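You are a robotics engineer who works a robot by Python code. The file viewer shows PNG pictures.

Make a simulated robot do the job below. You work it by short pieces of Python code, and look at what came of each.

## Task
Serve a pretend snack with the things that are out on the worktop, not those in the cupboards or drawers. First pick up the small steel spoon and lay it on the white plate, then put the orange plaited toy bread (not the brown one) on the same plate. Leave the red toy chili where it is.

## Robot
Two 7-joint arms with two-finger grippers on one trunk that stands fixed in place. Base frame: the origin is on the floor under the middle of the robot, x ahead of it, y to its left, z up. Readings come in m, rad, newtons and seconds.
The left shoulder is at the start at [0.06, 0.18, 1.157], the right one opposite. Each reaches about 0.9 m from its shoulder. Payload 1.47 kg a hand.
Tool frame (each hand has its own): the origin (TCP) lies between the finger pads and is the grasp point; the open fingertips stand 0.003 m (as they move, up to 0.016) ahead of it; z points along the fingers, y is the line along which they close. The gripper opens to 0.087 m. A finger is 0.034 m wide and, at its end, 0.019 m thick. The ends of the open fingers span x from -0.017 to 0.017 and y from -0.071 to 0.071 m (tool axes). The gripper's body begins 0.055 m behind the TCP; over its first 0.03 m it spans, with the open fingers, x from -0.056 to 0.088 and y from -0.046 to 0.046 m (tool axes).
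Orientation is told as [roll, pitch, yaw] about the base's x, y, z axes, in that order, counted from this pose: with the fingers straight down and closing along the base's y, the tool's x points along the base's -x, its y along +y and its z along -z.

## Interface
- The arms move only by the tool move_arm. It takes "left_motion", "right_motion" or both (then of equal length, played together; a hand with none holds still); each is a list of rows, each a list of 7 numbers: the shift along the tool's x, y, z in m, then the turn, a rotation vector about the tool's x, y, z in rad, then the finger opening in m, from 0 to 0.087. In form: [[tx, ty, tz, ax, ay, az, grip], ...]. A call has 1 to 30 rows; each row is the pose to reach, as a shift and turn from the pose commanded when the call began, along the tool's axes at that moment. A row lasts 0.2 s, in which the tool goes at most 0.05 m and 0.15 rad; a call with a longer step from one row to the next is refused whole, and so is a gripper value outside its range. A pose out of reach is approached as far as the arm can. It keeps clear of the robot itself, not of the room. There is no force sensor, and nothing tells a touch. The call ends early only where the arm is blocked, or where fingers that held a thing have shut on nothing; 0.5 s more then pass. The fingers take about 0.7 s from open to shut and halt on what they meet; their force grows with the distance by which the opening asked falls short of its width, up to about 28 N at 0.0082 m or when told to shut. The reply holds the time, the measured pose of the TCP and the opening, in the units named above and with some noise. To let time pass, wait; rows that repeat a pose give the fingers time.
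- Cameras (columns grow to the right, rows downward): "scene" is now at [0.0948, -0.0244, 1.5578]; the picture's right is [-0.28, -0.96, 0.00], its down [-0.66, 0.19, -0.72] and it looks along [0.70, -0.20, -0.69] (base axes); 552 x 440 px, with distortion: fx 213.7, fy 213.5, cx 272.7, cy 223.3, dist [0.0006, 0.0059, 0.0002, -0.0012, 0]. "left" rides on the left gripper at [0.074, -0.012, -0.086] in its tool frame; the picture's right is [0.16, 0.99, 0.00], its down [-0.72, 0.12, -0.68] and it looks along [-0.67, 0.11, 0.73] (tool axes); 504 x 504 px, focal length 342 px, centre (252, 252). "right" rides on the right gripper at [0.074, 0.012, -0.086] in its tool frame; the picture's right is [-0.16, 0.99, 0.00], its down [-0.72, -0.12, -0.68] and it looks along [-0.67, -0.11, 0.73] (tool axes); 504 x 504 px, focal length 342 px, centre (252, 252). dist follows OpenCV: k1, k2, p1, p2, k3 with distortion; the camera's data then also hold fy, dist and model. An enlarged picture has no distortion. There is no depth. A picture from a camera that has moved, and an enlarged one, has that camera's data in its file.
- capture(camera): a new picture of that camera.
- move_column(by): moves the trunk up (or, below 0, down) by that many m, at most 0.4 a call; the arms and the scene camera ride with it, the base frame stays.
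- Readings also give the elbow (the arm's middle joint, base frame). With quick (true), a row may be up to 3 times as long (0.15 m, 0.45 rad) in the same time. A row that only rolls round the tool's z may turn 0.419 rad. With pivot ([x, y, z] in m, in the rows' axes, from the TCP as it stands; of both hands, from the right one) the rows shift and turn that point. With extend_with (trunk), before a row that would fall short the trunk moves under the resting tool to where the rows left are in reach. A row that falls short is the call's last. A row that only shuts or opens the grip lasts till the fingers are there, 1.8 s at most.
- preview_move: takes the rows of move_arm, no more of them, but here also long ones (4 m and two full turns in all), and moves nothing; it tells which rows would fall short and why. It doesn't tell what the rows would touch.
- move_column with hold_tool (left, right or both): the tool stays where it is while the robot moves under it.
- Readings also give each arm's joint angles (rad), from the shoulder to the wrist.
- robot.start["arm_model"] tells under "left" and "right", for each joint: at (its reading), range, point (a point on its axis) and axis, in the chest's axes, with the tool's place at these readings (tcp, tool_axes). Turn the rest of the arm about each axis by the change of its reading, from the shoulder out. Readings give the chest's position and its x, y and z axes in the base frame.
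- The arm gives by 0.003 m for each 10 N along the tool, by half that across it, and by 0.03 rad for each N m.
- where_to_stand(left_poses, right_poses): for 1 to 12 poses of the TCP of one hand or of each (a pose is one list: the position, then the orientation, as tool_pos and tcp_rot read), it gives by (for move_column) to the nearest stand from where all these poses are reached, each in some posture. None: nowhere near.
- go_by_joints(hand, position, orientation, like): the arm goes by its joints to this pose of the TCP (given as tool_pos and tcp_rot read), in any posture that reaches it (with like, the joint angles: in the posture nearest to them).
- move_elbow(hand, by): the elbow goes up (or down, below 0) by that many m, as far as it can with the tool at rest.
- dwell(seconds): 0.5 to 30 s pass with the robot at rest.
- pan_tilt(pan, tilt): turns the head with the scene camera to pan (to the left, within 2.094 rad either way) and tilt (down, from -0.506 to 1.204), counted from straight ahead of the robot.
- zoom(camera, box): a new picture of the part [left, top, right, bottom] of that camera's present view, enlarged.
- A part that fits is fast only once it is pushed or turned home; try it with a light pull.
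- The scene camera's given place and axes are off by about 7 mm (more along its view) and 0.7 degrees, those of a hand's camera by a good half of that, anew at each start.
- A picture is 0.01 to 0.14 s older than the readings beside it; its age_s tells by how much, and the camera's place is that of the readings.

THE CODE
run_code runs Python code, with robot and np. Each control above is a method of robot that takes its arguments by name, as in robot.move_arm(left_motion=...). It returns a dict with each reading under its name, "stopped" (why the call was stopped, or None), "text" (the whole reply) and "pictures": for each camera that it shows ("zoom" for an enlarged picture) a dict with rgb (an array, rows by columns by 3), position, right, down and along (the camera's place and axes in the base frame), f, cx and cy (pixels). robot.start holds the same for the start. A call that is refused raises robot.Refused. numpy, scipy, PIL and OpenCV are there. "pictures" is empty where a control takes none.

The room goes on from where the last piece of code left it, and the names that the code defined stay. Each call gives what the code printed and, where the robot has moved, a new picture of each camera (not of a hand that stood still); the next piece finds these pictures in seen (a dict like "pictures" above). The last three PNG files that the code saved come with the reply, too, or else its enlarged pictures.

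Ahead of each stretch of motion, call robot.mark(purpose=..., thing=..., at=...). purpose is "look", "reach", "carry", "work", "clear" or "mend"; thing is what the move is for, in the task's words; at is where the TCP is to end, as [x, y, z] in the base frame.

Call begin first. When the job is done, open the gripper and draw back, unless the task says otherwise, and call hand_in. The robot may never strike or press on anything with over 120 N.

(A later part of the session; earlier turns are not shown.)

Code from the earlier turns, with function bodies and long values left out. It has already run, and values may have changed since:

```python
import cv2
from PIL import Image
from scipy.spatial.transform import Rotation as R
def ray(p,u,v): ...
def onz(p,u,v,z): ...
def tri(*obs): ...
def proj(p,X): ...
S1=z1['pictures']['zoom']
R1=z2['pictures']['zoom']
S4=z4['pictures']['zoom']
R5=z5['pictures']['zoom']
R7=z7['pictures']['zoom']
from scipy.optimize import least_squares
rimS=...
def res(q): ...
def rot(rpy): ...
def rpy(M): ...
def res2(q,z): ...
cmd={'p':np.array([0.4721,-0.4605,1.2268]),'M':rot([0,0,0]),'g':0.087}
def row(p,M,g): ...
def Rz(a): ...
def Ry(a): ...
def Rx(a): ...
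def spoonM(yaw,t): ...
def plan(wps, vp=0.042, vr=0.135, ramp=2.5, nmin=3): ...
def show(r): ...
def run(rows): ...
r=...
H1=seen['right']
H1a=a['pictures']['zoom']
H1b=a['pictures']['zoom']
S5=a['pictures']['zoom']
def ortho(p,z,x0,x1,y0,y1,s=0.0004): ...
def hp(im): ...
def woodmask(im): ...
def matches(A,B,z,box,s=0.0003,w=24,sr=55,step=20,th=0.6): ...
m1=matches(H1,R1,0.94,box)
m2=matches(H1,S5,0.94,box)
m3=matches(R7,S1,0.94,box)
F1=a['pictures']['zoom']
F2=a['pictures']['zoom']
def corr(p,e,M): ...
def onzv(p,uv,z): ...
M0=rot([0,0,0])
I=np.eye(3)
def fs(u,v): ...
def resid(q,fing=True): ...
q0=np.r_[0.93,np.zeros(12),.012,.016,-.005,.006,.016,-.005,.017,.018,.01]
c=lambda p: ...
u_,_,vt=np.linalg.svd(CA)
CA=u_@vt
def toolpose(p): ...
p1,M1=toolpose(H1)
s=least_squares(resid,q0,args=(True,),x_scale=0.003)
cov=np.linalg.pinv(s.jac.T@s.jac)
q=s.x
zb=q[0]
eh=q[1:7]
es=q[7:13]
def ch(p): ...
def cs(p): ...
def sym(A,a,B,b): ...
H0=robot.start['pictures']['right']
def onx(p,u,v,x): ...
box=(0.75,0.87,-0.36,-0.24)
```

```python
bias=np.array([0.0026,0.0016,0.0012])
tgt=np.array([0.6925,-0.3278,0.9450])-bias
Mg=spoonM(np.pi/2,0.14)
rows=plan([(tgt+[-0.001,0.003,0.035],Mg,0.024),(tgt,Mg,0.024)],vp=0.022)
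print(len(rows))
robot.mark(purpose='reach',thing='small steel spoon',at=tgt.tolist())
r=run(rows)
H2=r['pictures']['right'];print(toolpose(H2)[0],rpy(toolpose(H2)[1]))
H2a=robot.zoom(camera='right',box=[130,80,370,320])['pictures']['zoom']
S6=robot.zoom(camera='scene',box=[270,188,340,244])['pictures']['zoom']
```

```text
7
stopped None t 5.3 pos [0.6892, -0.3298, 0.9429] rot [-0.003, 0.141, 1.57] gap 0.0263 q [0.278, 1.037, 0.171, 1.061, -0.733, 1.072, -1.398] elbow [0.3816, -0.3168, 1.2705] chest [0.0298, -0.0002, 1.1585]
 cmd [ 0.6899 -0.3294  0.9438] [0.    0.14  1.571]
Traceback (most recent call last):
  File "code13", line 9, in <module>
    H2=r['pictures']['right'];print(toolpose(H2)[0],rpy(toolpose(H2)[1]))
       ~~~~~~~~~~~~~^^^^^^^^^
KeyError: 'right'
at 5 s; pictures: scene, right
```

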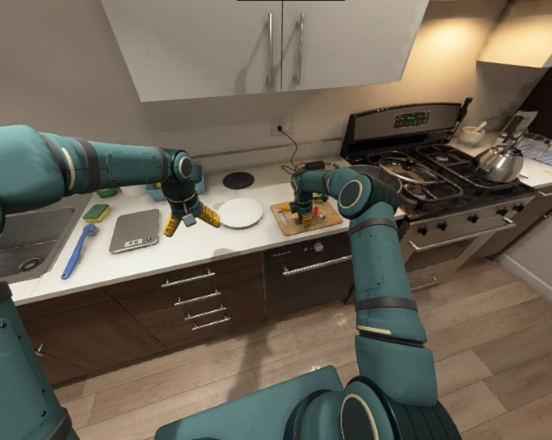

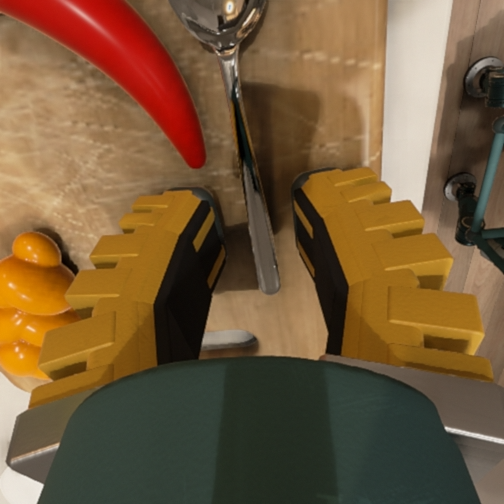

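```python
H2=seen['right'];p2,M2=toolpose(H2);print(p2,rpy(M2))
H2a=robot.zoom(camera='right',box=[130,80,370,320])['pictures']['zoom']
S6=robot.zoom(camera='scene',box=[270,188,340,244])['pictures']['zoom']
m4=matches(ch(H1),ch(H2),zb,(0.63,0.83,-0.41,-0.27),s=0.0003,sr=15,step=12)
T=np.array([tri((ch(H1),*a),(ch(H2),*b))[0] for a,b in zip(*m4)]);print(np.median(T[:,2]),T[:,2].std())
print('handle end',tri((ch(H1a),279,432),(ch(H2),271,294)),'chili',tri((ch(H1a),156,179),(ch(H2),198,167)))
```

```text
[ 0.69174259 -0.32861585  0.94387483] [-1.20876720e-03  1.40895342e-01  1.57016475e+00]
162 159 [[0.9805, -0.0008], [0.0022, 0.9871]] [-0.0017  0.0008  0.    ] [ 0.7247     -0.3789      0.92714747] [ 0.7787     -0.3213      0.92714747]
0.9263 0.0007625878881625227
handle end (array([ 0.6925, -0.2892,  0.9291]), [0.0007, 0.0007]) chili (array([ 0.709 , -0.3501,  0.9312]), [0.0007, 0.0007])
at 5 s; pictures: 057_zoom.png, 058_zoom.png
```

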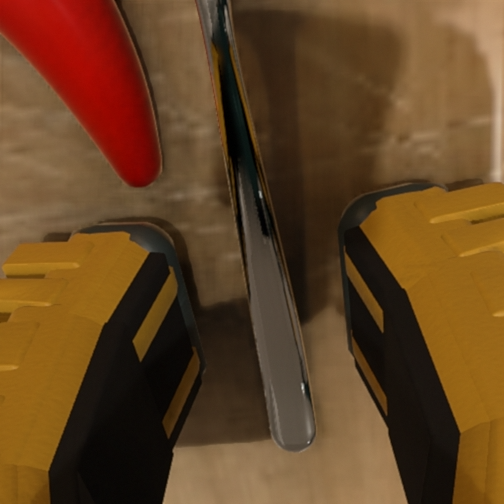

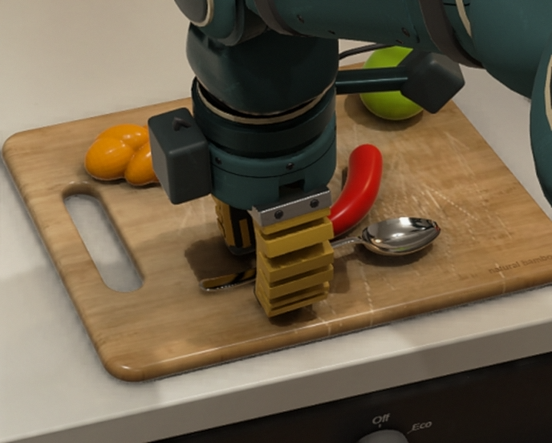

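```python
tgt=cmd['p']+[0.0006,0,-0.0025]
robot.mark(purpose='reach',thing='small steel spoon',at=tgt.tolist())
r=run([row(tgt,Mg,0.018),row(tgt,Mg,0.0)])
H3=robot.capture(camera='right')['pictures']['right'];p3,M3=toolpose(H3);print(p3,rpy(M3))
H3a=robot.zoom(camera='right',box=[130,80,370,320])['pictures']['zoom']
S7=robot.zoom(camera='scene',box=[270,188,340,244])['pictures']['zoom']
```

```text
stopped None t 6.0 pos [0.6908, -0.3296, 0.9418] rot [-0.004, 0.141, 1.57] gap 0.0001 q [0.278, 1.042, 0.171, 1.052, -0.733, 1.073, -1.4] elbow [0.382, -0.3082, 1.2697] chest [0.0297, -0.0001, 1.1585]
 cmd [ 0.6905 -0.3294  0.9413] [0.    0.14  1.571]
[ 0.69242235 -0.32914024  0.94295664] [-0.0023054   0.14140838  1.57203727]
at 6 s; pictures: scene, right, 061_zoom.png, 062_zoom.png
```

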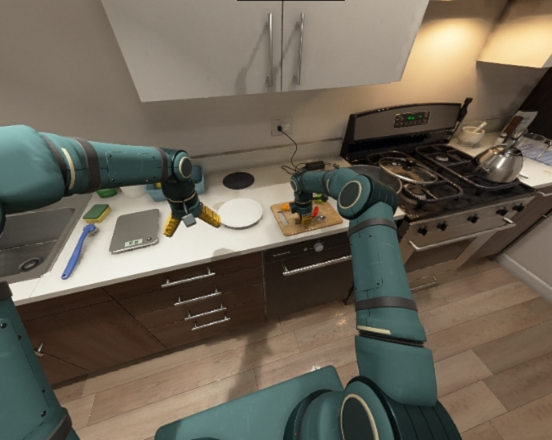

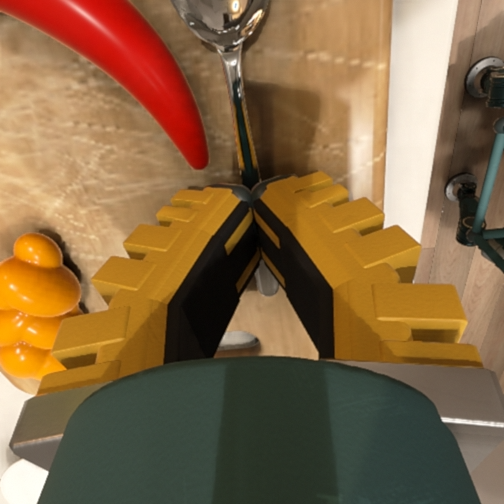

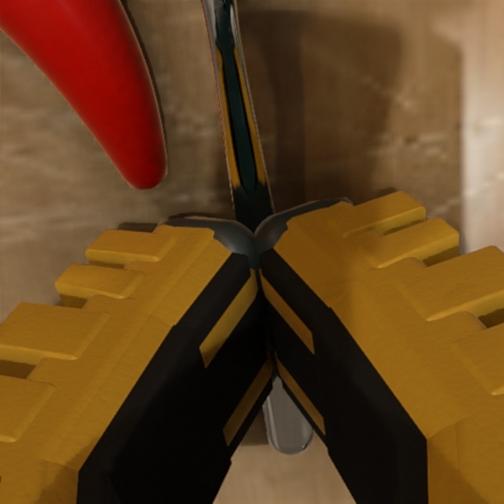

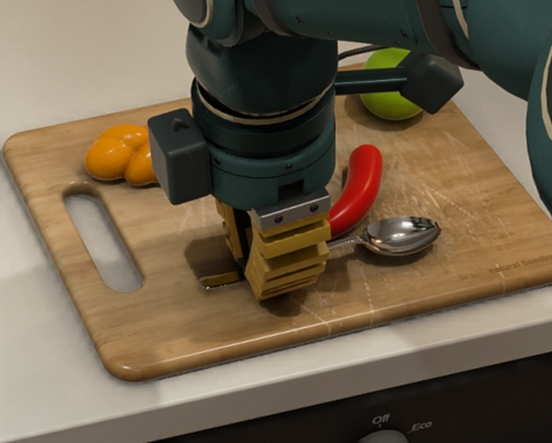

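```python
def mm(A,B,box,**k):
    return (A,B,matches((cs if A['position'][2]>1.45 else ch)(A),(cs if B['position'][2]>1.45 else ch)(B),zb,box,**k))
bx=(0.63,0.83,-0.42,-0.26)
pairs=[(H1,R1,m1),(H1,S5,m2),(R7,S1,m3),mm(H1,H2,bx,sr=15,step=10,w=18,th=.5),mm(H2,H3,bx,sr=15,step=10,w=18),mm(H3,R1,bx,sr=15,step=10,w=18),mm(H3,S5,bx,sr=15,step=10,w=18)]
key=lambda p:tuple(np.round(p['position'],4))
def BA(pairs,extra=None,nx=0,x0=()):
    ks=sorted({key(p) for A,B,m in pairs for p in (A,B) if p['position'][2]<1.45})
    def cam(p,q):
        if p['position'][2]>1.45: return corr(p,q[7:13],I)
        i=13+6*ks.index(key(p));return corr(corr(p,q[1:7],toolpose(p)[1]),q[i:i+6],I)
    n=13+6*len(ks)
    def f(q):
        o=[]
        for A,B,m in pairs:
            d=(onzv(cam(A,q),m[0],q[0])-onzv(cam(B,q),m[1],q[0]))[:,:2]
            o+=list((d-d.mean(0)).ravel()/0.00015*np.sqrt(20/len(d)))+list(d.mean(0)/0.0002)
        o+=list(q[1:4]/0.003)+list(q[4:7]/0.005)+list(q[7:10]/0.006)+list(q[10:13]/0.009)
        o+=list((q[13:n].reshape(-1,6)/np.r_[[0.0007]*3,[0.0015]*3]).ravel())
        if extra: o+=list(extra(lambda p:cam(p,q),q[n:]))
        return np.array(o)
    s=least_squares(f,np.r_[zb,eh,es,np.zeros(n-13),x0],x_scale=0.003)
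    print('cost',s.cost,s.x[:13].round(4).tolist(),np.sqrt(np.diag(np.linalg.pinv(s.jac.T@s.jac)))[0])
    for k,e in zip(ks,s.x[13:n].reshape(-1,6)): print(np.array(k),e.round(4).tolist())
    return s.x,(lambda p:cam(p,s.x))
q2,cam2=BA(pairs)
print('cam height over board',cam2(H3)['position'][2]-q2[0],cam2(H2)['position'][2]-q2[0])
Image.fromarray(np.hstack([cv2.resize(p['rgb'][180:340,190:350],(720,720),interpolation=cv2.INTER_CUBIC) for p in (S6,S7)])).save('fs.png')
H3b=robot.zoom(camera='right',box=[205,140,335,270])['pictures']['zoom']
Image.fromarray(H3b['rgb']).resize((1008,1008),Image.BICUBIC).save('f.png')
```

```text
330 293 [[0.9831, -0.0035], [0.0013, 0.9878]] [-0.0017  0.0006  0.    ] [ 0.6791     -0.3809      0.92714747] [ 0.7841     -0.2699      0.92714747]
215 203 [[1.0009, -0.0023], [0.0012, 1.0021]] [-0.0002 -0.0003  0.    ] [ 0.6581     -0.3839      0.92714747] [ 0.7781     -0.2699      0.92714747]
245 245 [[1.0115, 0.0025], [-0.0015, 1.0139]] [ 0.0017 -0.0004  0.    ] [ 0.6581     -0.3839      0.92714747] [ 0.7781     -0.2699      0.92714747]
71 64 [[1.0074, 0.0083], [-0.0017, 1.0131]] [ 0.0013 -0.0005  0.    ] [ 0.6581     -0.3809      0.92714747] [ 0.7661     -0.2789      0.92714747]
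cost 73.9343429925037 [0.9269, -0.0001, -0.0011, -0.0003, 0.01, -0.0074, -0.0005, -0.0024, 0.0062, 0.0, 0.0058, -0.0007, -0.0047] 0.0028002310260332444
[ 0.3995 -0.4467  1.3131] [0.0, -0.0001, -0.0003, 0.0001, 0.0001, -0.0001]
[ 0.669  -0.3659  1.1289] [-0.0006, 0.0005, -0.0006, 0.0001, 0.0007, 0.0016]
[ 0.6796 -0.3898  1.0394] [0.0001, -0.0004, 0.0005, -0.0, -0.0011, 0.0]
[ 0.6803 -0.3903  1.0385] [0.0004, -0.0, 0.0003, 0.0007, -0.0006, -0.0013]
cam height over board 0.11222979103836828 0.11332691830499608
at 6 s; pictures: fs.png, f.png
```

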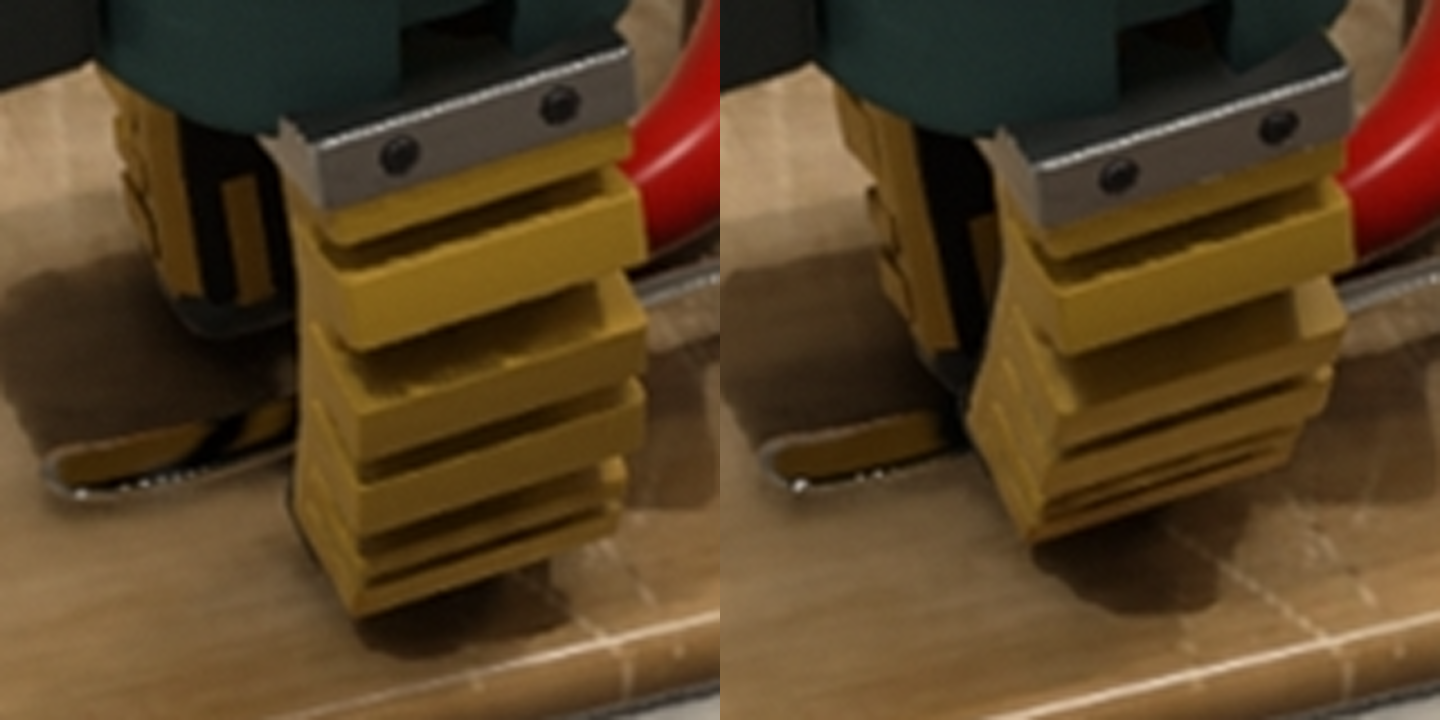

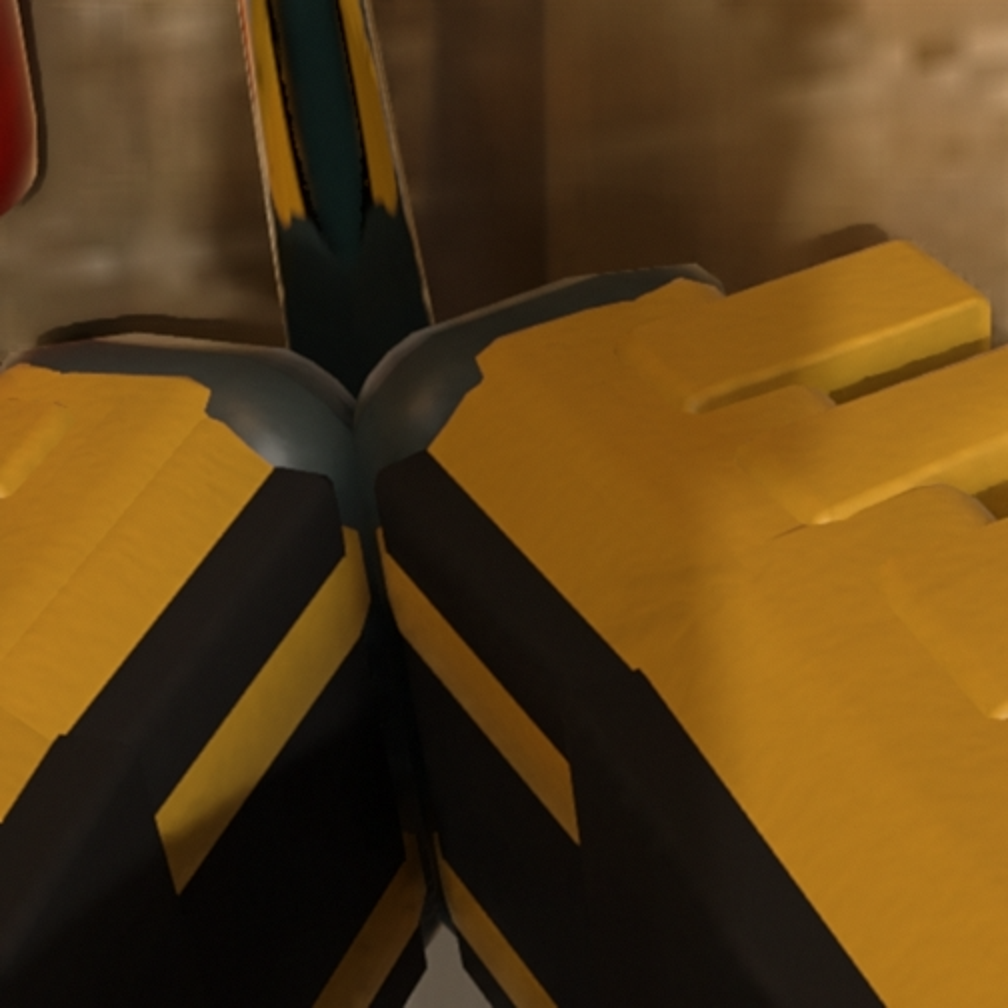

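```python
zb=q2[0];eh_old=eh.copy()
c3=cam2(H3b)
hf=lambda u,v:np.array([(u+.5)/2-.5,(v+.5)/2-.5])
prs={'stripe a':((155,818),(570,763)),'stripe b':((178,895),(579,845)),'pad corner':((275,467),(428,450)),'yt1':((207,385),(477,358)),'yt2':((207,412),(481,378)),'teal outer':((25,352),(697,265)),'stripe tip':((343,528),(383,528)),'kink':((60,735),(637,669))}
for n,(a,b) in prs.items(): print(n,sym(H3b,hf(*a),H3b,hf(*b)))
o,d=ray(ch(H3b),*hf(356,402));o=M3.T@(o-p3);d=M3.T@d
print('crotch',[(o+d*(z-o[2])/d[2]).round(4) for z in (.006,.008,.010,.012)])
o,d=ray(ch(H3b),*hf(440,922));o=M3.T@(o-p3);d=M3.T@d
print('far crotch',[(o+d*(z-o[2])/d[2]).round(4) for z in (.006,.008,.010,.012)])
print('axis',[onz(cam2(H2a),u,v,z).round(4) for u,v,z in ((290,430,.930),(270,290,.931),(245,160,.937),(216,10,.941))])
for uv in ((435,196),(390,197),(340,205),(290,217),(240,231),(190,246),(140,260),(90,268),(65,268)):
    X=onx(cam2(R5),*uv,0.6915);print(X.round(4),(M3.T@(X-p3)).round(4))
for a,b,z in (((250,290),(291,285),.931),((238,220),(276,215),.9345),((228,160),(263,155),.937),((213,80),(243,76),.94)): print(onz(cam2(H2a),*a,z).round(4),np.linalg.norm(onz(cam2(H2a),*a,z)-onz(cam2(H2a),*b,z)))
print('chili tip',onz(cam2(H3a),147,188,0.931),'zb',zb,'p3',p3)
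```

```text
stripe a (array([ 0.01  ,  0.0076, -0.0141]), np.float64(1.7))
stripe b (array([ 0.0063,  0.0075, -0.0143]), np.float64(1.2))
pad corner (array([0.0132, 0.0031, 0.0023]), np.float64(0.7))
yt1 (array([0.0158, 0.0054, 0.0046]), np.float64(2.3))
yt2 (array([0.0152, 0.0055, 0.0038]), np.float64(0.6))
teal outer (array([0.0127, 0.0147, 0.0143]), np.float64(1.3))
stripe tip (array([0.0102, 0.0008, 0.0017]), np.float64(1.3))
kink (array([ 0.0135,  0.0104, -0.0133]), np.float64(0.8))
crotch [array([0.0134, 0.0002, 0.006 ]), array([ 0.0121, -0.    ,  0.008 ]), array([ 0.0108, -0.0003,  0.01  ]), array([ 0.0095, -0.0005,  0.012 ])]
far crotch [array([-0.0165, -0.0006,  0.006 ]), array([-0.0184, -0.0008,  0.008 ]), array([-0.0204, -0.0011,  0.01  ]), array([-0.0223, -0.0013,  0.012 ])]
axis [array([ 0.6925, -0.2955,  0.93  ]), array([ 0.6917, -0.3286,  0.931 ]), array([ 0.6916, -0.3542,  0.937 ]), array([ 0.6917, -0.3752,  0.941 ])]
[ 0.6915 -0.2932  0.9303] [-0.0374  0.0009  0.0074]
[ 0.6915 -0.3031  0.9286] [-0.0278  0.0009  0.0106]
[ 0.6915 -0.3149  0.9293] [-0.016   0.0009  0.0115]
[ 0.6915 -0.3272  0.9316] [-0.0035  0.0009  0.011 ]
[ 0.6915 -0.3397  0.9347] [0.0092 0.001  0.0096]
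[ 0.6915 -0.3521  0.9382] [0.0221 0.001  0.008 ]
[ 0.6915 -0.3645  0.9412] [0.0348 0.001  0.0067]
[ 0.6915 -0.3764  0.942 ] [0.0467 0.001  0.0076]
[ 0.6915 -0.3821  0.9408] [0.0521 0.001  0.0096]
[ 0.6952 -0.3291  0.931 ] 0.007202317229217262
[ 0.6946 -0.3439  0.9345] 0.006085018081802948
[ 0.6941 -0.3545  0.937 ] 0.005215218363836387
[ 0.6938 -0.3667  0.94  ] 0.004073370581417808
chili tip [ 0.70935293 -0.35028026  0.931     ] zb 0.9268712646498445 p3 [ 0.69242235 -0.32914024  0.94295664]
at 6 s; pictures: none, as the robot has not moved
```

```python
eh=q2[1:7];es=q2[7:13]
bias=np.array([0.0021,0.0005,0.0010])
Mg=spoonM(np.pi/2,-0.52)
tgt=np.array([0.6915,-0.3355,0.9495])-bias
wps=[(cmd['p']+[0,0,0.006],cmd['M'],0.018),(np.array([0.6915,-0.330,0.955])-bias,spoonM(np.pi/2,-0.25),0.018),(tgt,Mg,0.018)]
cmd['g']=0.018
rows=[row(cmd['p']+[0,0,0.0015],cmd['M'],0.018),row(cmd['p']+[0,0,0.003],cmd['M'],0.018)]+plan(wps,vp=0.012,vr=0.11,ramp=2)
print(np.round(rows,4))
pl=[row([0.70,-0.30,1.01],Mg,0),row([0.78,-0.16,1.0],spoonM(0.7,-0.52),0),row([0.84,-0.045,0.98],spoonM(0.15,-0.55),0),row([0.84,-0.045,0.94],spoonM(0.15,-0.55),0),row([0.85,-0.045,0.94],spoonM(0.15,-0.55),0),row([0.86,-0.045,0.94],spoonM(0.15,-0.55),0)]
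print(len(rows),robot.preview_move(right_motion=rows+pl)['text'])
pv=robot.preview_move(right_motion=rows)['text'];print(pv)
if 'fall short' not in pv:
    robot.mark(purpose='mend',thing='small steel spoon',at=tgt.tolist())
    r=run(rows)
    H4=robot.capture(camera='right')['pictures']['right'];p4,M4=toolpose(H4);print(p4,rpy(M4))
    H4a=robot.zoom(camera='right',box=[150,80,350,280])['pictures']['zoom']
    S8=robot.zoom(camera='scene',box=[270,188,340,244])['pictures']['zoom']
```

```text
[[ 2.000e-04 -0.000e+00 -1.500e-03  0.000e+00  0.000e+00  0.000e+00
   1.800e-02]
 [ 4.000e-04 -0.000e+00 -3.000e-03  0.000e+00  0.000e+00  0.000e+00
   1.800e-02]
 [ 5.000e-04 -0.000e+00 -3.700e-03  0.000e+00  0.000e+00  0.000e+00
   1.800e-02]
 [ 1.600e-03  2.000e-04 -9.300e-03  0.000e+00 -5.670e-02  0.000e+00
   1.800e-02]
 [ 1.900e-03  6.000e-04 -1.100e-02  0.000e+00 -1.540e-01  0.000e+00
   1.800e-02]
 [ 2.200e-03  9.000e-04 -1.190e-02  0.000e+00 -2.513e-01  0.000e+00
   1.800e-02]
 [ 2.600e-03  1.100e-03 -1.240e-02  0.000e+00 -3.486e-01  0.000e+00
   1.800e-02]
 [ 3.500e-03  1.100e-03 -1.210e-02  0.000e+00 -4.459e-01  0.000e+00
   1.800e-02]
 [ 5.100e-03  1.100e-03 -1.020e-02  0.000e+00 -5.432e-01  0.000e+00
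   1.800e-02]
 [ 6.800e-03  1.100e-03 -7.500e-03  0.000e+00 -6.259e-01  0.000e+00
   1.800e-02]
 [ 7.500e-03  1.100e-03 -6.200e-03  0.000e+00 -6.600e-01  0.000e+00
   1.800e-02]]
11 right hand would fall short: row 17 (row 17: the arm is stretched; short by 0.009 m and 0.0 rad; no clear posture reaches the last pose from here; it does with the tool turned by [0.07, -0.524, 0.0] rad about the base axes; with extend_with the robot looks for a place from which the rows are in reach)
every row is in reach
stopped None t 8.7 pos [0.6889, -0.3363, 0.9469] rot [0.002, -0.521, 1.571] gap 0.0195 q [0.552, 1.19, 0.513, 0.738, -0.319, 1.337, -1.817] elbow [0.3668, -0.3719, 1.1988] chest [0.0302, -0.0001, 1.1585]
 cmd [ 0.6894 -0.336   0.9485] [-0.    -0.52   1.571]
[ 0.69124837 -0.33514841  0.94834454] [ 1.46215484e-03 -5.22084160e-01  1.57197225e+00]
at 9 s; pictures: scene, right, 069_zoom.png, 070_zoom.png
```

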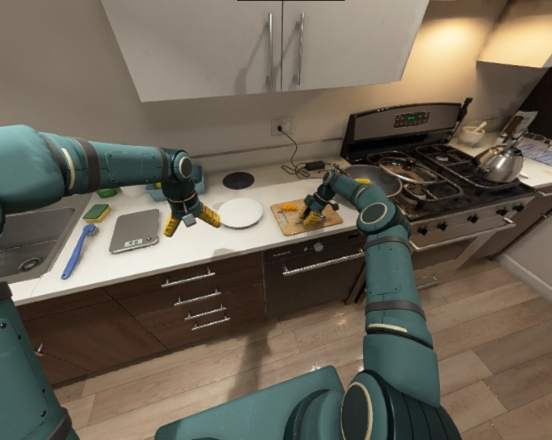

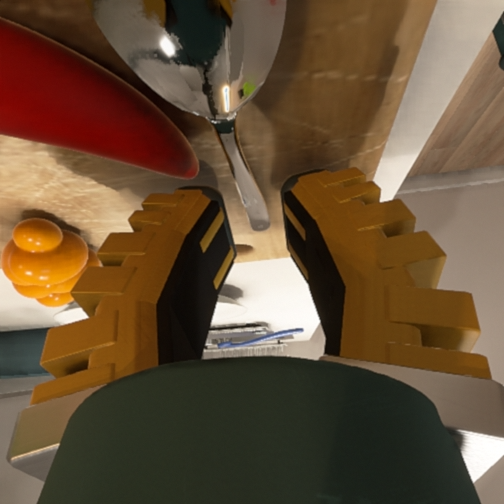

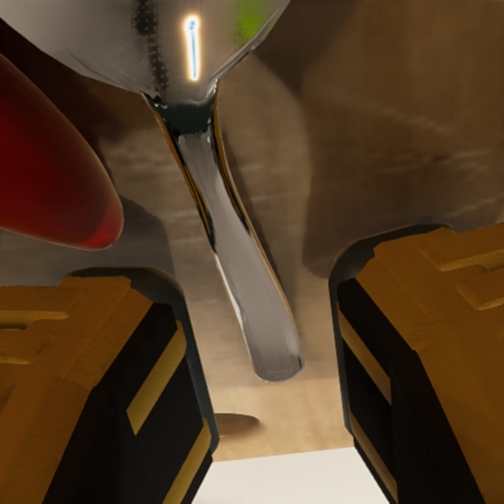

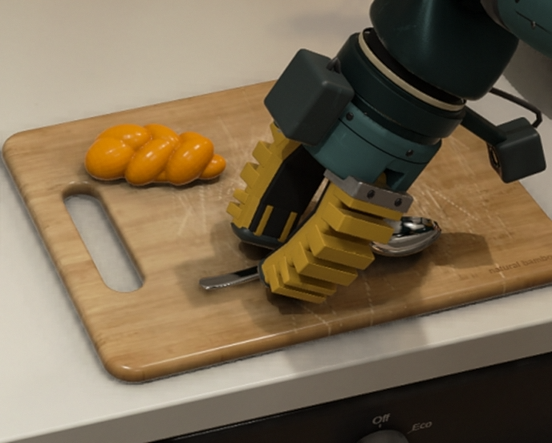

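```python
T=lambda X,p=p4,M=M4:(M.T@(np.array(X)-p)).round(4)
ct=tri((cam2(H3a),147,188),(ch(H4a),110,247));print('chili',ct,T(ct[0]))
he=tri((cam2(H3a),290,453),(ch(H4a),278,380));print('handle end',he,T(he[0]))
nk=tri((cam2(H3),229,50),(ch(H4a),182,100));print('neck',nk,T(nk[0]))
for uv in ((198,140),(212,190),(230,235),(250,275),(267,320)):
    o,d=ray(ch(H4a),*uv)
    ys=np.array([-0.3821,-0.3764,-0.3645,-0.3521,-0.3397,-0.3272,-0.3149,-0.3031]);zs=[.9408,.942,.9412,.9382,.9347,.9316,.9293,.9286]
    tt=np.linspace(0.05,0.16,2000);P=o+tt[:,None]*d;i=np.argmin(np.abs(P[:,2]-np.interp(P[:,1],ys,zs)));print(P[i].round(4),T(P[i]))
```

```text
chili (array([ 0.7084, -0.3507,  0.9323]), [0.0006, 0.0006]) [ 0.0215 -0.0171  0.0061]
handle end (array([ 0.6941, -0.2896,  0.9293]), [0.0002, 0.0002]) [-0.03   -0.003   0.0392]
neck (array([ 0.6921, -0.3831,  0.9387]), [0.0003, 0.0003]) [ 0.0464 -0.0008 -0.0156]
[ 0.691  -0.3808  0.9411] [ 0.0432  0.0003 -0.0165]
[ 0.6911 -0.3744  0.9419] [ 0.0372  0.0002 -0.014 ]
[ 0.691  -0.365   0.9412] [ 0.0294  0.0003 -0.0087]
[ 0.6912 -0.3477  0.937 ] [0.0166 0.     0.0036]
[ 0.6923 -0.3189  0.93  ] [-0.005  -0.0011  0.024 ]
at 9 s; pictures: none, as the robot has not moved
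```

```python
tgt=cmd['p']+[0.0002,-0.0020,-0.0032]
robot.mark(purpose='reach',thing='small steel spoon',at=tgt.tolist())
r=run([row(tgt,Mg,0.018),row(tgt,Mg,0.0)])
H5=robot.capture(camera='right')['pictures']['right'];p5,M5=toolpose(H5);print(p5,rpy(M5))
H5a=robot.zoom(camera='right',box=[150,80,350,280])['pictures']['zoom']
S9=robot.zoom(camera='scene',box=[270,188,340,244])['pictures']['zoom']
```

```text
stopped None t 9.9 pos [0.6901, -0.3381, 0.9484] rot [-0.003, -0.521, 1.575] gap 0.0003 q [0.552, 1.194, 0.513, 0.728, -0.319, 1.34, -1.822] elbow [0.3693, -0.3733, 1.1967] chest [0.0295, 0.0002, 1.1585]
 cmd [ 0.6896 -0.338   0.9453] [-0.    -0.52   1.571]
[ 0.69128458 -0.33615425  0.94748741] [-0.00231426 -0.51931195  1.57373677]
at 10 s; pictures: scene, right, 074_zoom.png, 075_zoom.png
```

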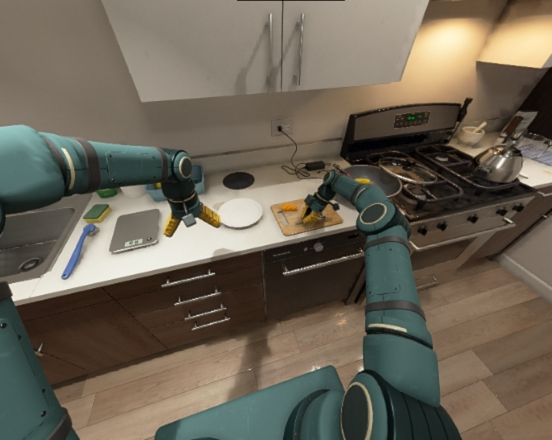

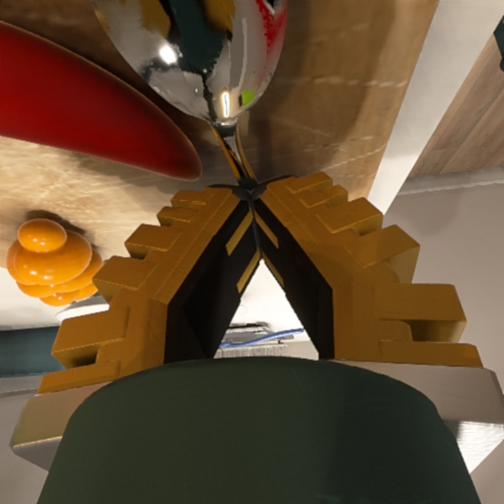

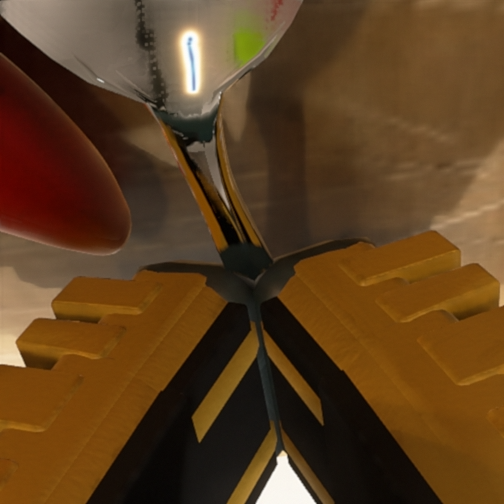

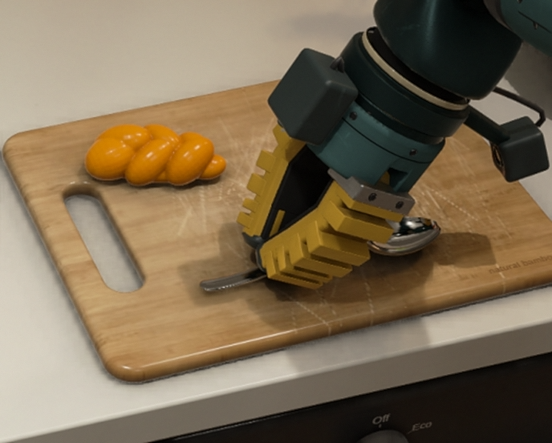

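```python
H5b=robot.zoom(camera='right',box=[205,140,335,270])['pictures']['zoom']
H5c=robot.zoom(camera='right',box=[208,145,292,229])['pictures']['zoom']
br=lambda im,g=0.6:(255*(im/255.)**g).astype(np.uint8)
Image.fromarray(br(np.hstack([H3b['rgb'],H5b['rgb']]))).resize((1512,756),Image.BICUBIC).save('f.png')
Image.fromarray(br(H5c['rgb'],0.5)).resize((1008,1008),Image.BICUBIC).save('f2.png')
print(r['text'])
```

```text
t: 9.9
left_tool_pos: [0.5556, 0.0739, 1.1343]
left_tcp_rot: [0.0, 0.0, 0.001]
left_finger_gap: 0.0867
left_joint angles: [-0.295, 0.559, 0.019, 1.637, -0.389, 1.089, 0.518]
left_elbow: [0.2739, 0.2154, 1.4527]
right_tool_pos: [0.6901, -0.3381, 0.9484]
right_tcp_rot: [-0.003, -0.521, 1.575]
right_finger_gap: 0.0003
right_joint angles: [0.552, 1.194, 0.513, 0.728, -0.319, 1.34, -1.822]
right_elbow: [0.3693, -0.3733, 1.1967]
right joints allow a turn about the tool's z of: [5.061, -1.222]
trunk travel left (down, up): [-0.157, 0.073]
chest position: [0.0295, 0.0002, 1.1585]
chest axes: [[1.0, 0.0, 0.0004], [0.0, 1.0, -0.0004], [-0.0004, 0.0004, 1.0]]
head pan, tilt: [-0.281, 0.761]
at 10 s; pictures: f.png, f2.png
```

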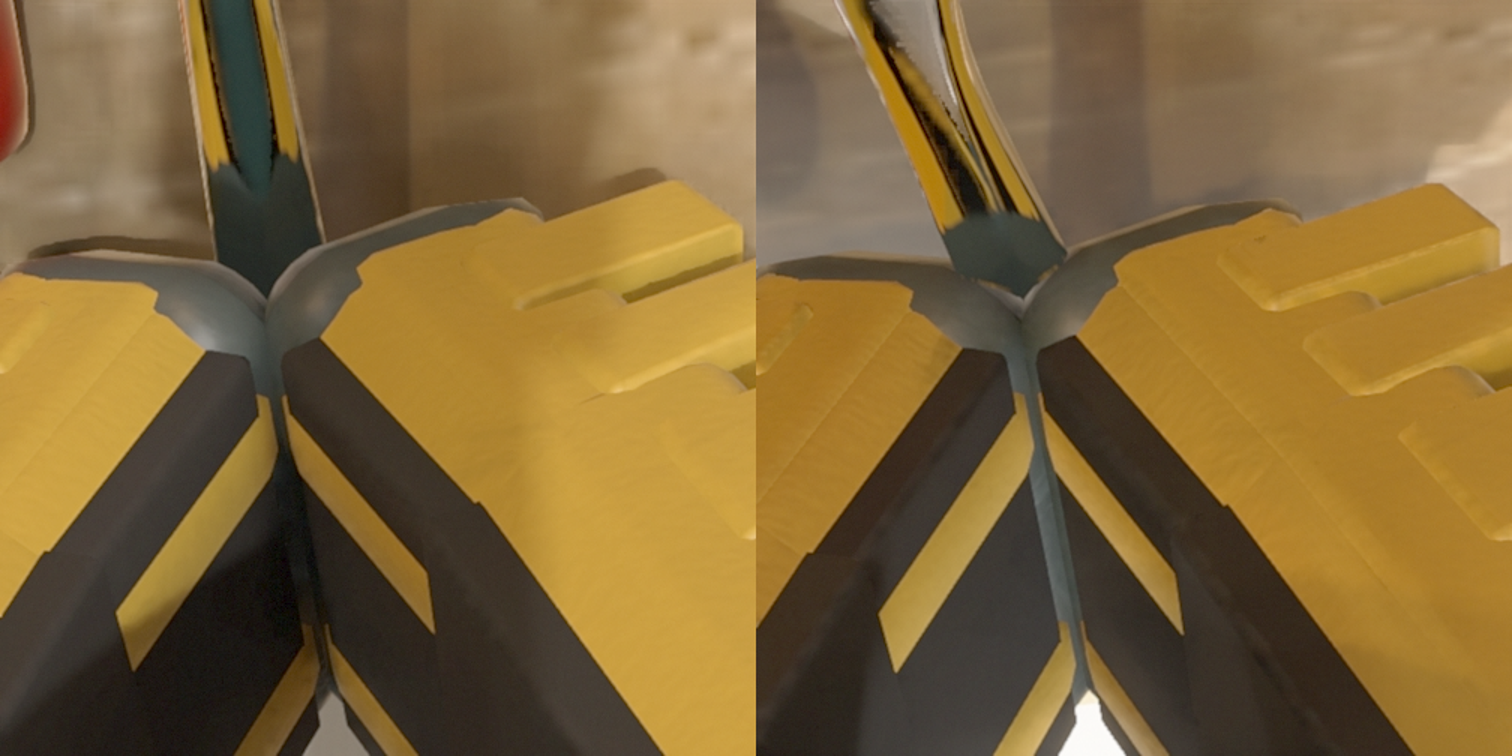

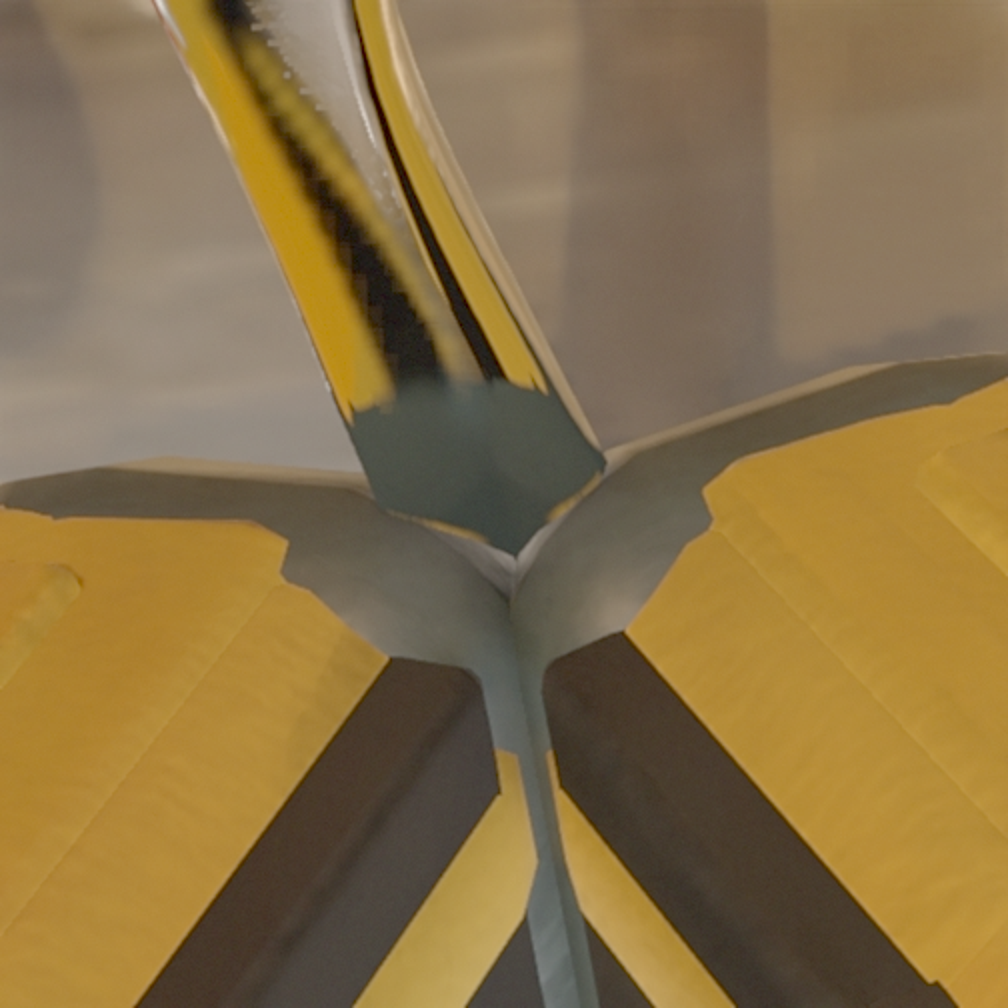

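```python
tgt=cmd['p']+[-0.002,0.002,0.020]
rows=plan([(tgt,Mg,0.0)],vp=0.008,ramp=2)
robot.mark(purpose='carry',thing='small steel spoon',at=[0.84,-0.045,0.94])
r=run(rows)
H6=robot.capture(camera='right')['pictures']['right'];p6,M6=toolpose(H6);print(p6,rpy(M6))
H6a=robot.zoom(camera='right',box=[150,80,350,280])['pictures']['zoom']
S10=robot.zoom(camera='scene',box=[270,188,340,244])['pictures']['zoom']
```

```text
stopped None t 11.3 pos [0.688, -0.3349, 0.9644] rot [-0.001, -0.52, 1.572] gap 0.0003 q [0.553, 1.15, 0.515, 0.775, -0.312, 1.34, -1.801] elbow [0.3654, -0.3785, 1.2135] chest [0.03, -0.0003, 1.1585]
 cmd [ 0.6876 -0.336   0.9653] [-0.    -0.52   1.571]
[ 0.68910348 -0.33476934  0.96727114] [ 1.08004174e-03 -5.21361593e-01  1.57269910e+00]
at 11 s; pictures: scene, right, 081_zoom.png, 082_zoom.png
```

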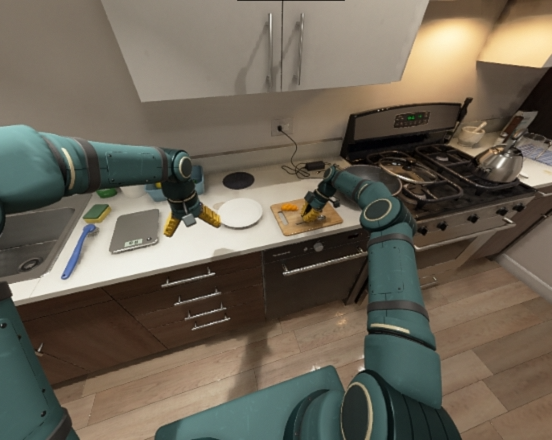

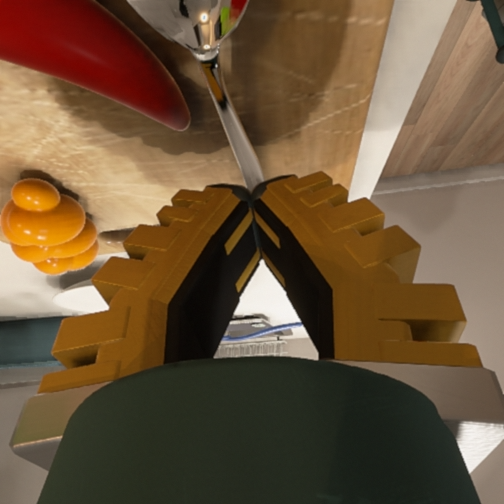

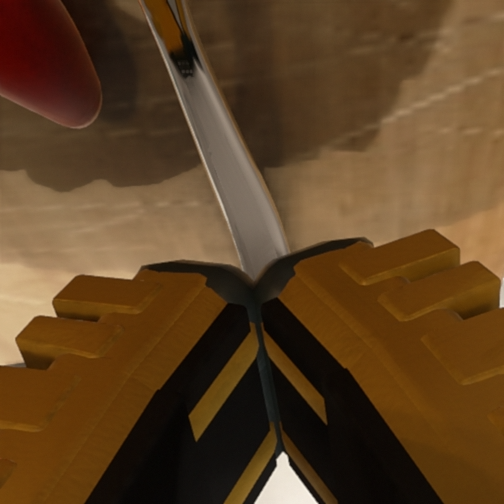

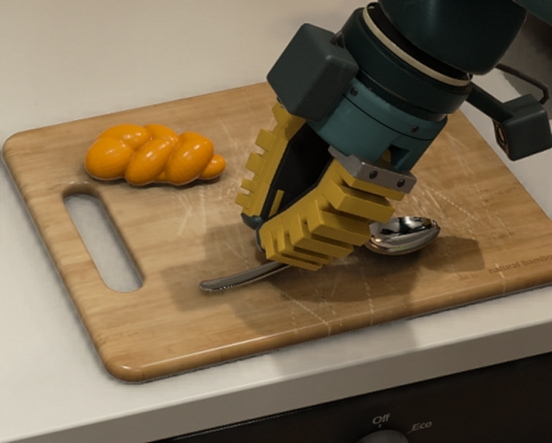

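```python
ys=np.array([-0.3821,-0.3764,-0.3645,-0.3521,-0.3397,-0.3272,-0.3149,-0.3031,-0.2932]);zs=[.9408,.942,.9412,.9382,.9347,.9316,.9293,.9286,.9303]
def onspoon(c,uv,dy=0):
    o,d=ray(c,*uv);tt=np.linspace(0.05,0.2,3000);P=o+tt[:,None]*d
    return P[np.argmin(np.abs(P[:,2]-np.interp(P[:,1],ys+dy,zs)))].round(4)
for uv in ((163,0),(190,70),(222,150),(258,240)): print(onspoon(ch(H6a),uv))
print('neck',tri((ch(H6),206,57),(cam2(H3),229,50)))
print('chili',tri((ch(H6a),84,127),(cam2(H3a),147,188)))
print('end',onz(cs(S10),200,287,.930),onz(cs(S6),200,285,.930))
box=(0.63,0.78,-0.44,-0.25)
im=ortho(ch(H2),0.935,*box,s=0.0002).copy();im2=ortho(cs(S5),0.935,*box,s=0.0002).copy()
for k in (im,im2):
    for x in np.arange(0.64,0.78,0.02): cv2.line(k,(0,int((box[1]-x)/.0002)),(950,int((box[1]-x)/.0002)),(0,0,255),1);cv2.putText(k,'%.2f'%x,(0,int((box[1]-x)/.0002)),0,.6,(0,0,255),2)
    for y in np.arange(-0.42,-0.25,0.02): cv2.line(k,(int((box[3]-y)/.0002),0),(int((box[3]-y)/.0002),750),(0,0,255),1);cv2.putText(k,'%.2f'%y,(int((box[3]-y)/.0002),20),0,.6,(0,0,255),2)
Image.fromarray(np.hstack([im,im2])).save('o1.png')
```

```text
[ 0.692  -0.3773  0.9418]
[ 0.6916 -0.367   0.9414]
[ 0.6917 -0.3455  0.9363]
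[ 0.6916 -0.3082  0.9289]
neck (array([ 0.6923, -0.3833,  0.9411]), [0.0002, 0.0002])
chili (array([ 0.7085, -0.3515,  0.9342]), [0.0001, 0.0001])
end [ 0.6904752  -0.28961178  0.93      ] [ 0.69199403 -0.29010099  0.93      ]
at 11 s; pictures: o1.png
```

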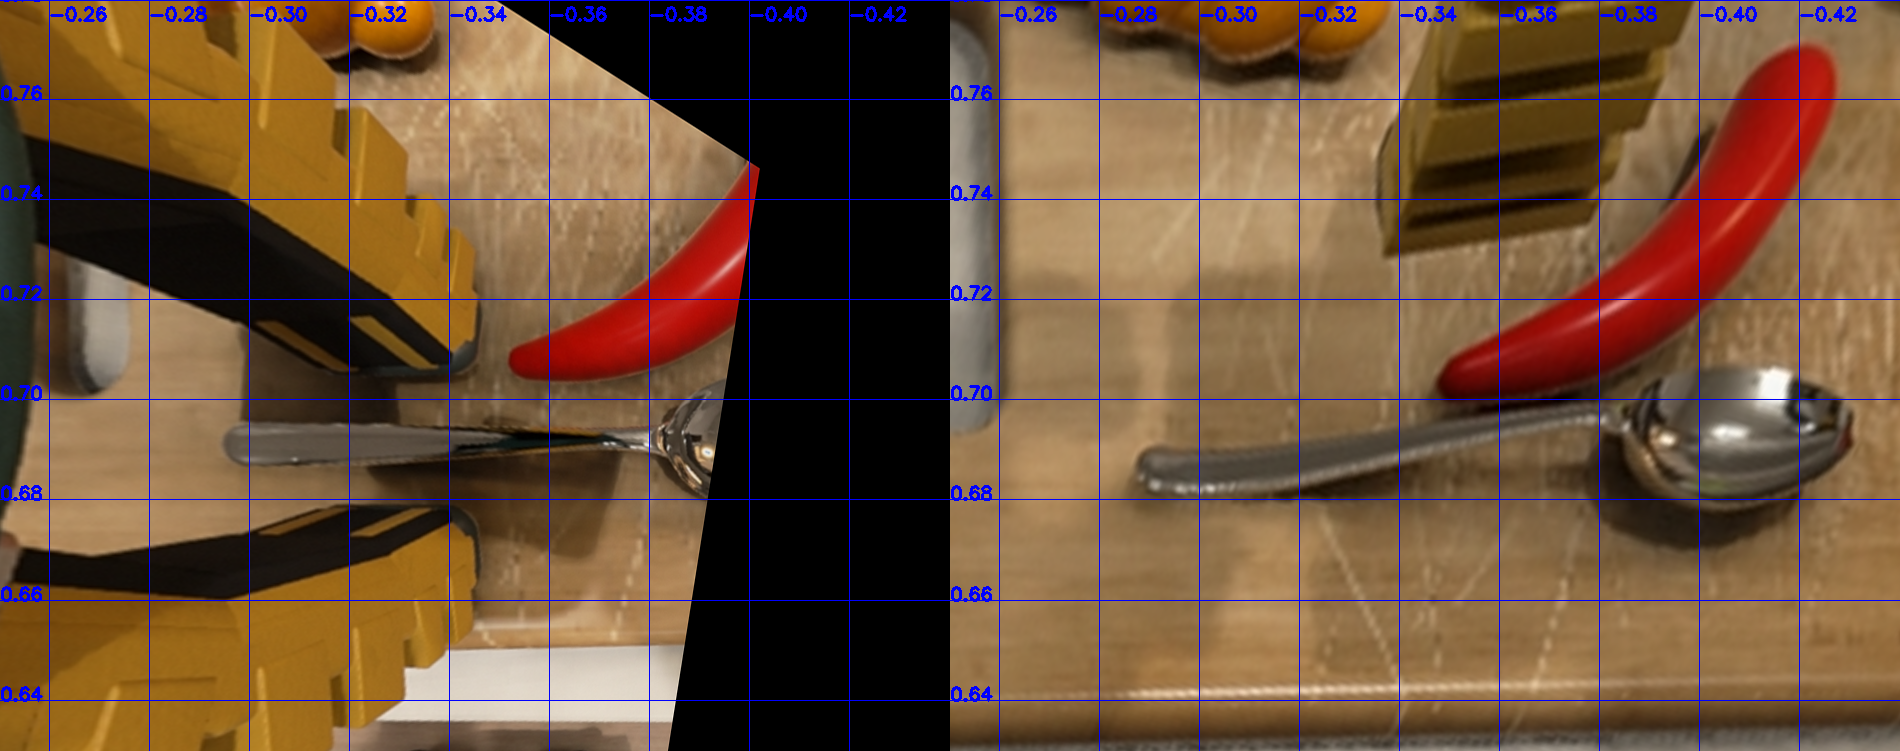

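```python
bias=np.array([0.0017,0.001,0.001])
a=np.array([0.6916,-0.3378,0.9475])-bias; b=a+[-0.010,0.030,0]
rows=plan([(a,Mg,0.0)],vp=0.008,ramp=2)
rows+=[row(a+(b-a)*u,Mg,0.0) for u in (0.04,0.2,0.45,0.7,0.9,1.0)]
robot.mark(purpose='mend',thing='small steel spoon',at=b.tolist())
r=run(rows)
H7=robot.capture(camera='right')['pictures']['right'];p7,M7=toolpose(H7);print(p7,rpy(M7))
H7a=robot.zoom(camera='right',box=[150,80,350,280])['pictures']['zoom']
S11=robot.zoom(camera='scene',box=[270,188,340,244])['pictures']['zoom']
```

```text
stopped None t 13.6 pos [0.6799, -0.3093, 0.9482] rot [-0.003, -0.52, 1.572] gap 0.0003 q [0.557, 1.126, 0.51, 0.913, -0.314, 1.23, -1.765] elbow [0.3624, -0.3779, 1.2195] chest [0.0297, -0.0001, 1.1585]
 cmd [ 0.6799 -0.3088  0.9465] [-0.    -0.52   1.571]
[ 0.68241678 -0.30794824  0.94868319] [-0.00259501 -0.51924461  1.57459649]
at 14 s; pictures: scene, right, 086_zoom.png, 087_zoom.png
```

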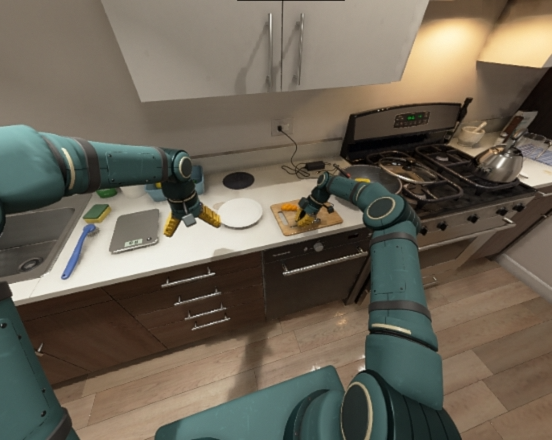

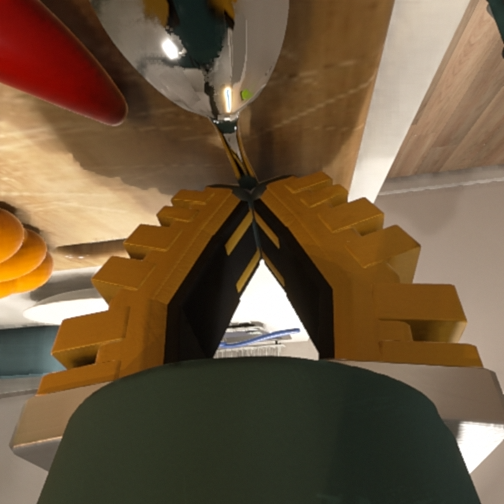

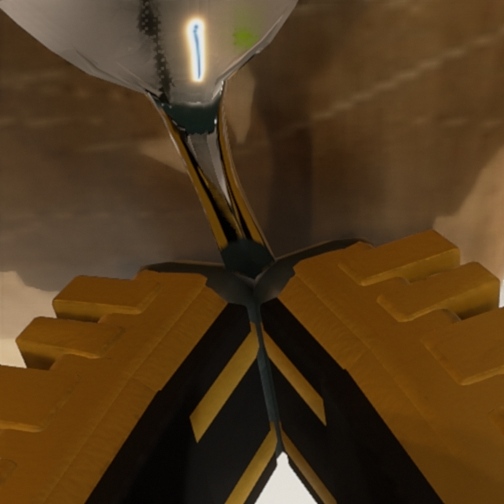

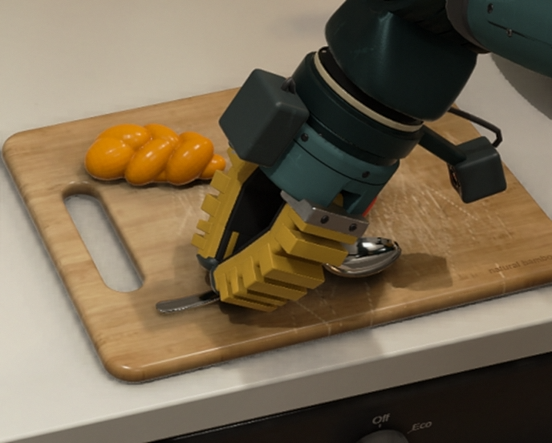

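```python
a=cmd['p'].copy(); b=np.array([0.6823,-0.3295,0.9475])-bias
rows=[row(a+[0,0,0.004],Mg,0.016),row(a+[0,0,0.005],Mg,0.016),row(a+[0,-0.001,0.005],Mg,0.016)]
rows+=[row(a+(b-a)*u+[0,0,h],Mg,0.016) for u,h in ((0.25,.005),(0.6,.004),(0.9,.002),(1,0))]
rows+=[row(b,Mg,0.0)]
robot.mark(purpose='reach',thing='small steel spoon',at=b.tolist())
r=run(rows)
H8=robot.capture(camera='right')['pictures']['right'];p8,M8=toolpose(H8);print(p8,rpy(M8))
H8b=robot.zoom(camera='right',box=[205,140,335,270])['pictures']['zoom']
S12=robot.zoom(camera='scene',box=[270,188,340,244])['pictures']['zoom']
```

```text
stopped None t 16.5 pos [0.6821, -0.3306, 0.9481] rot [-0.003, -0.52, 1.572] gap 0.0003 q [0.569, 1.148, 0.508, 0.838, -0.312, 1.281, -1.803] elbow [0.3602, -0.3794, 1.2132] chest [0.0297, -0.0002, 1.1585]
 cmd [ 0.6806 -0.3305  0.9465] [-0.    -0.52   1.571]
[ 0.68247447 -0.33049981  0.94906975] [-0.00168714 -0.52107888  1.57239097]
at 17 s; pictures: scene, right, 091_zoom.png, 092_zoom.png
```

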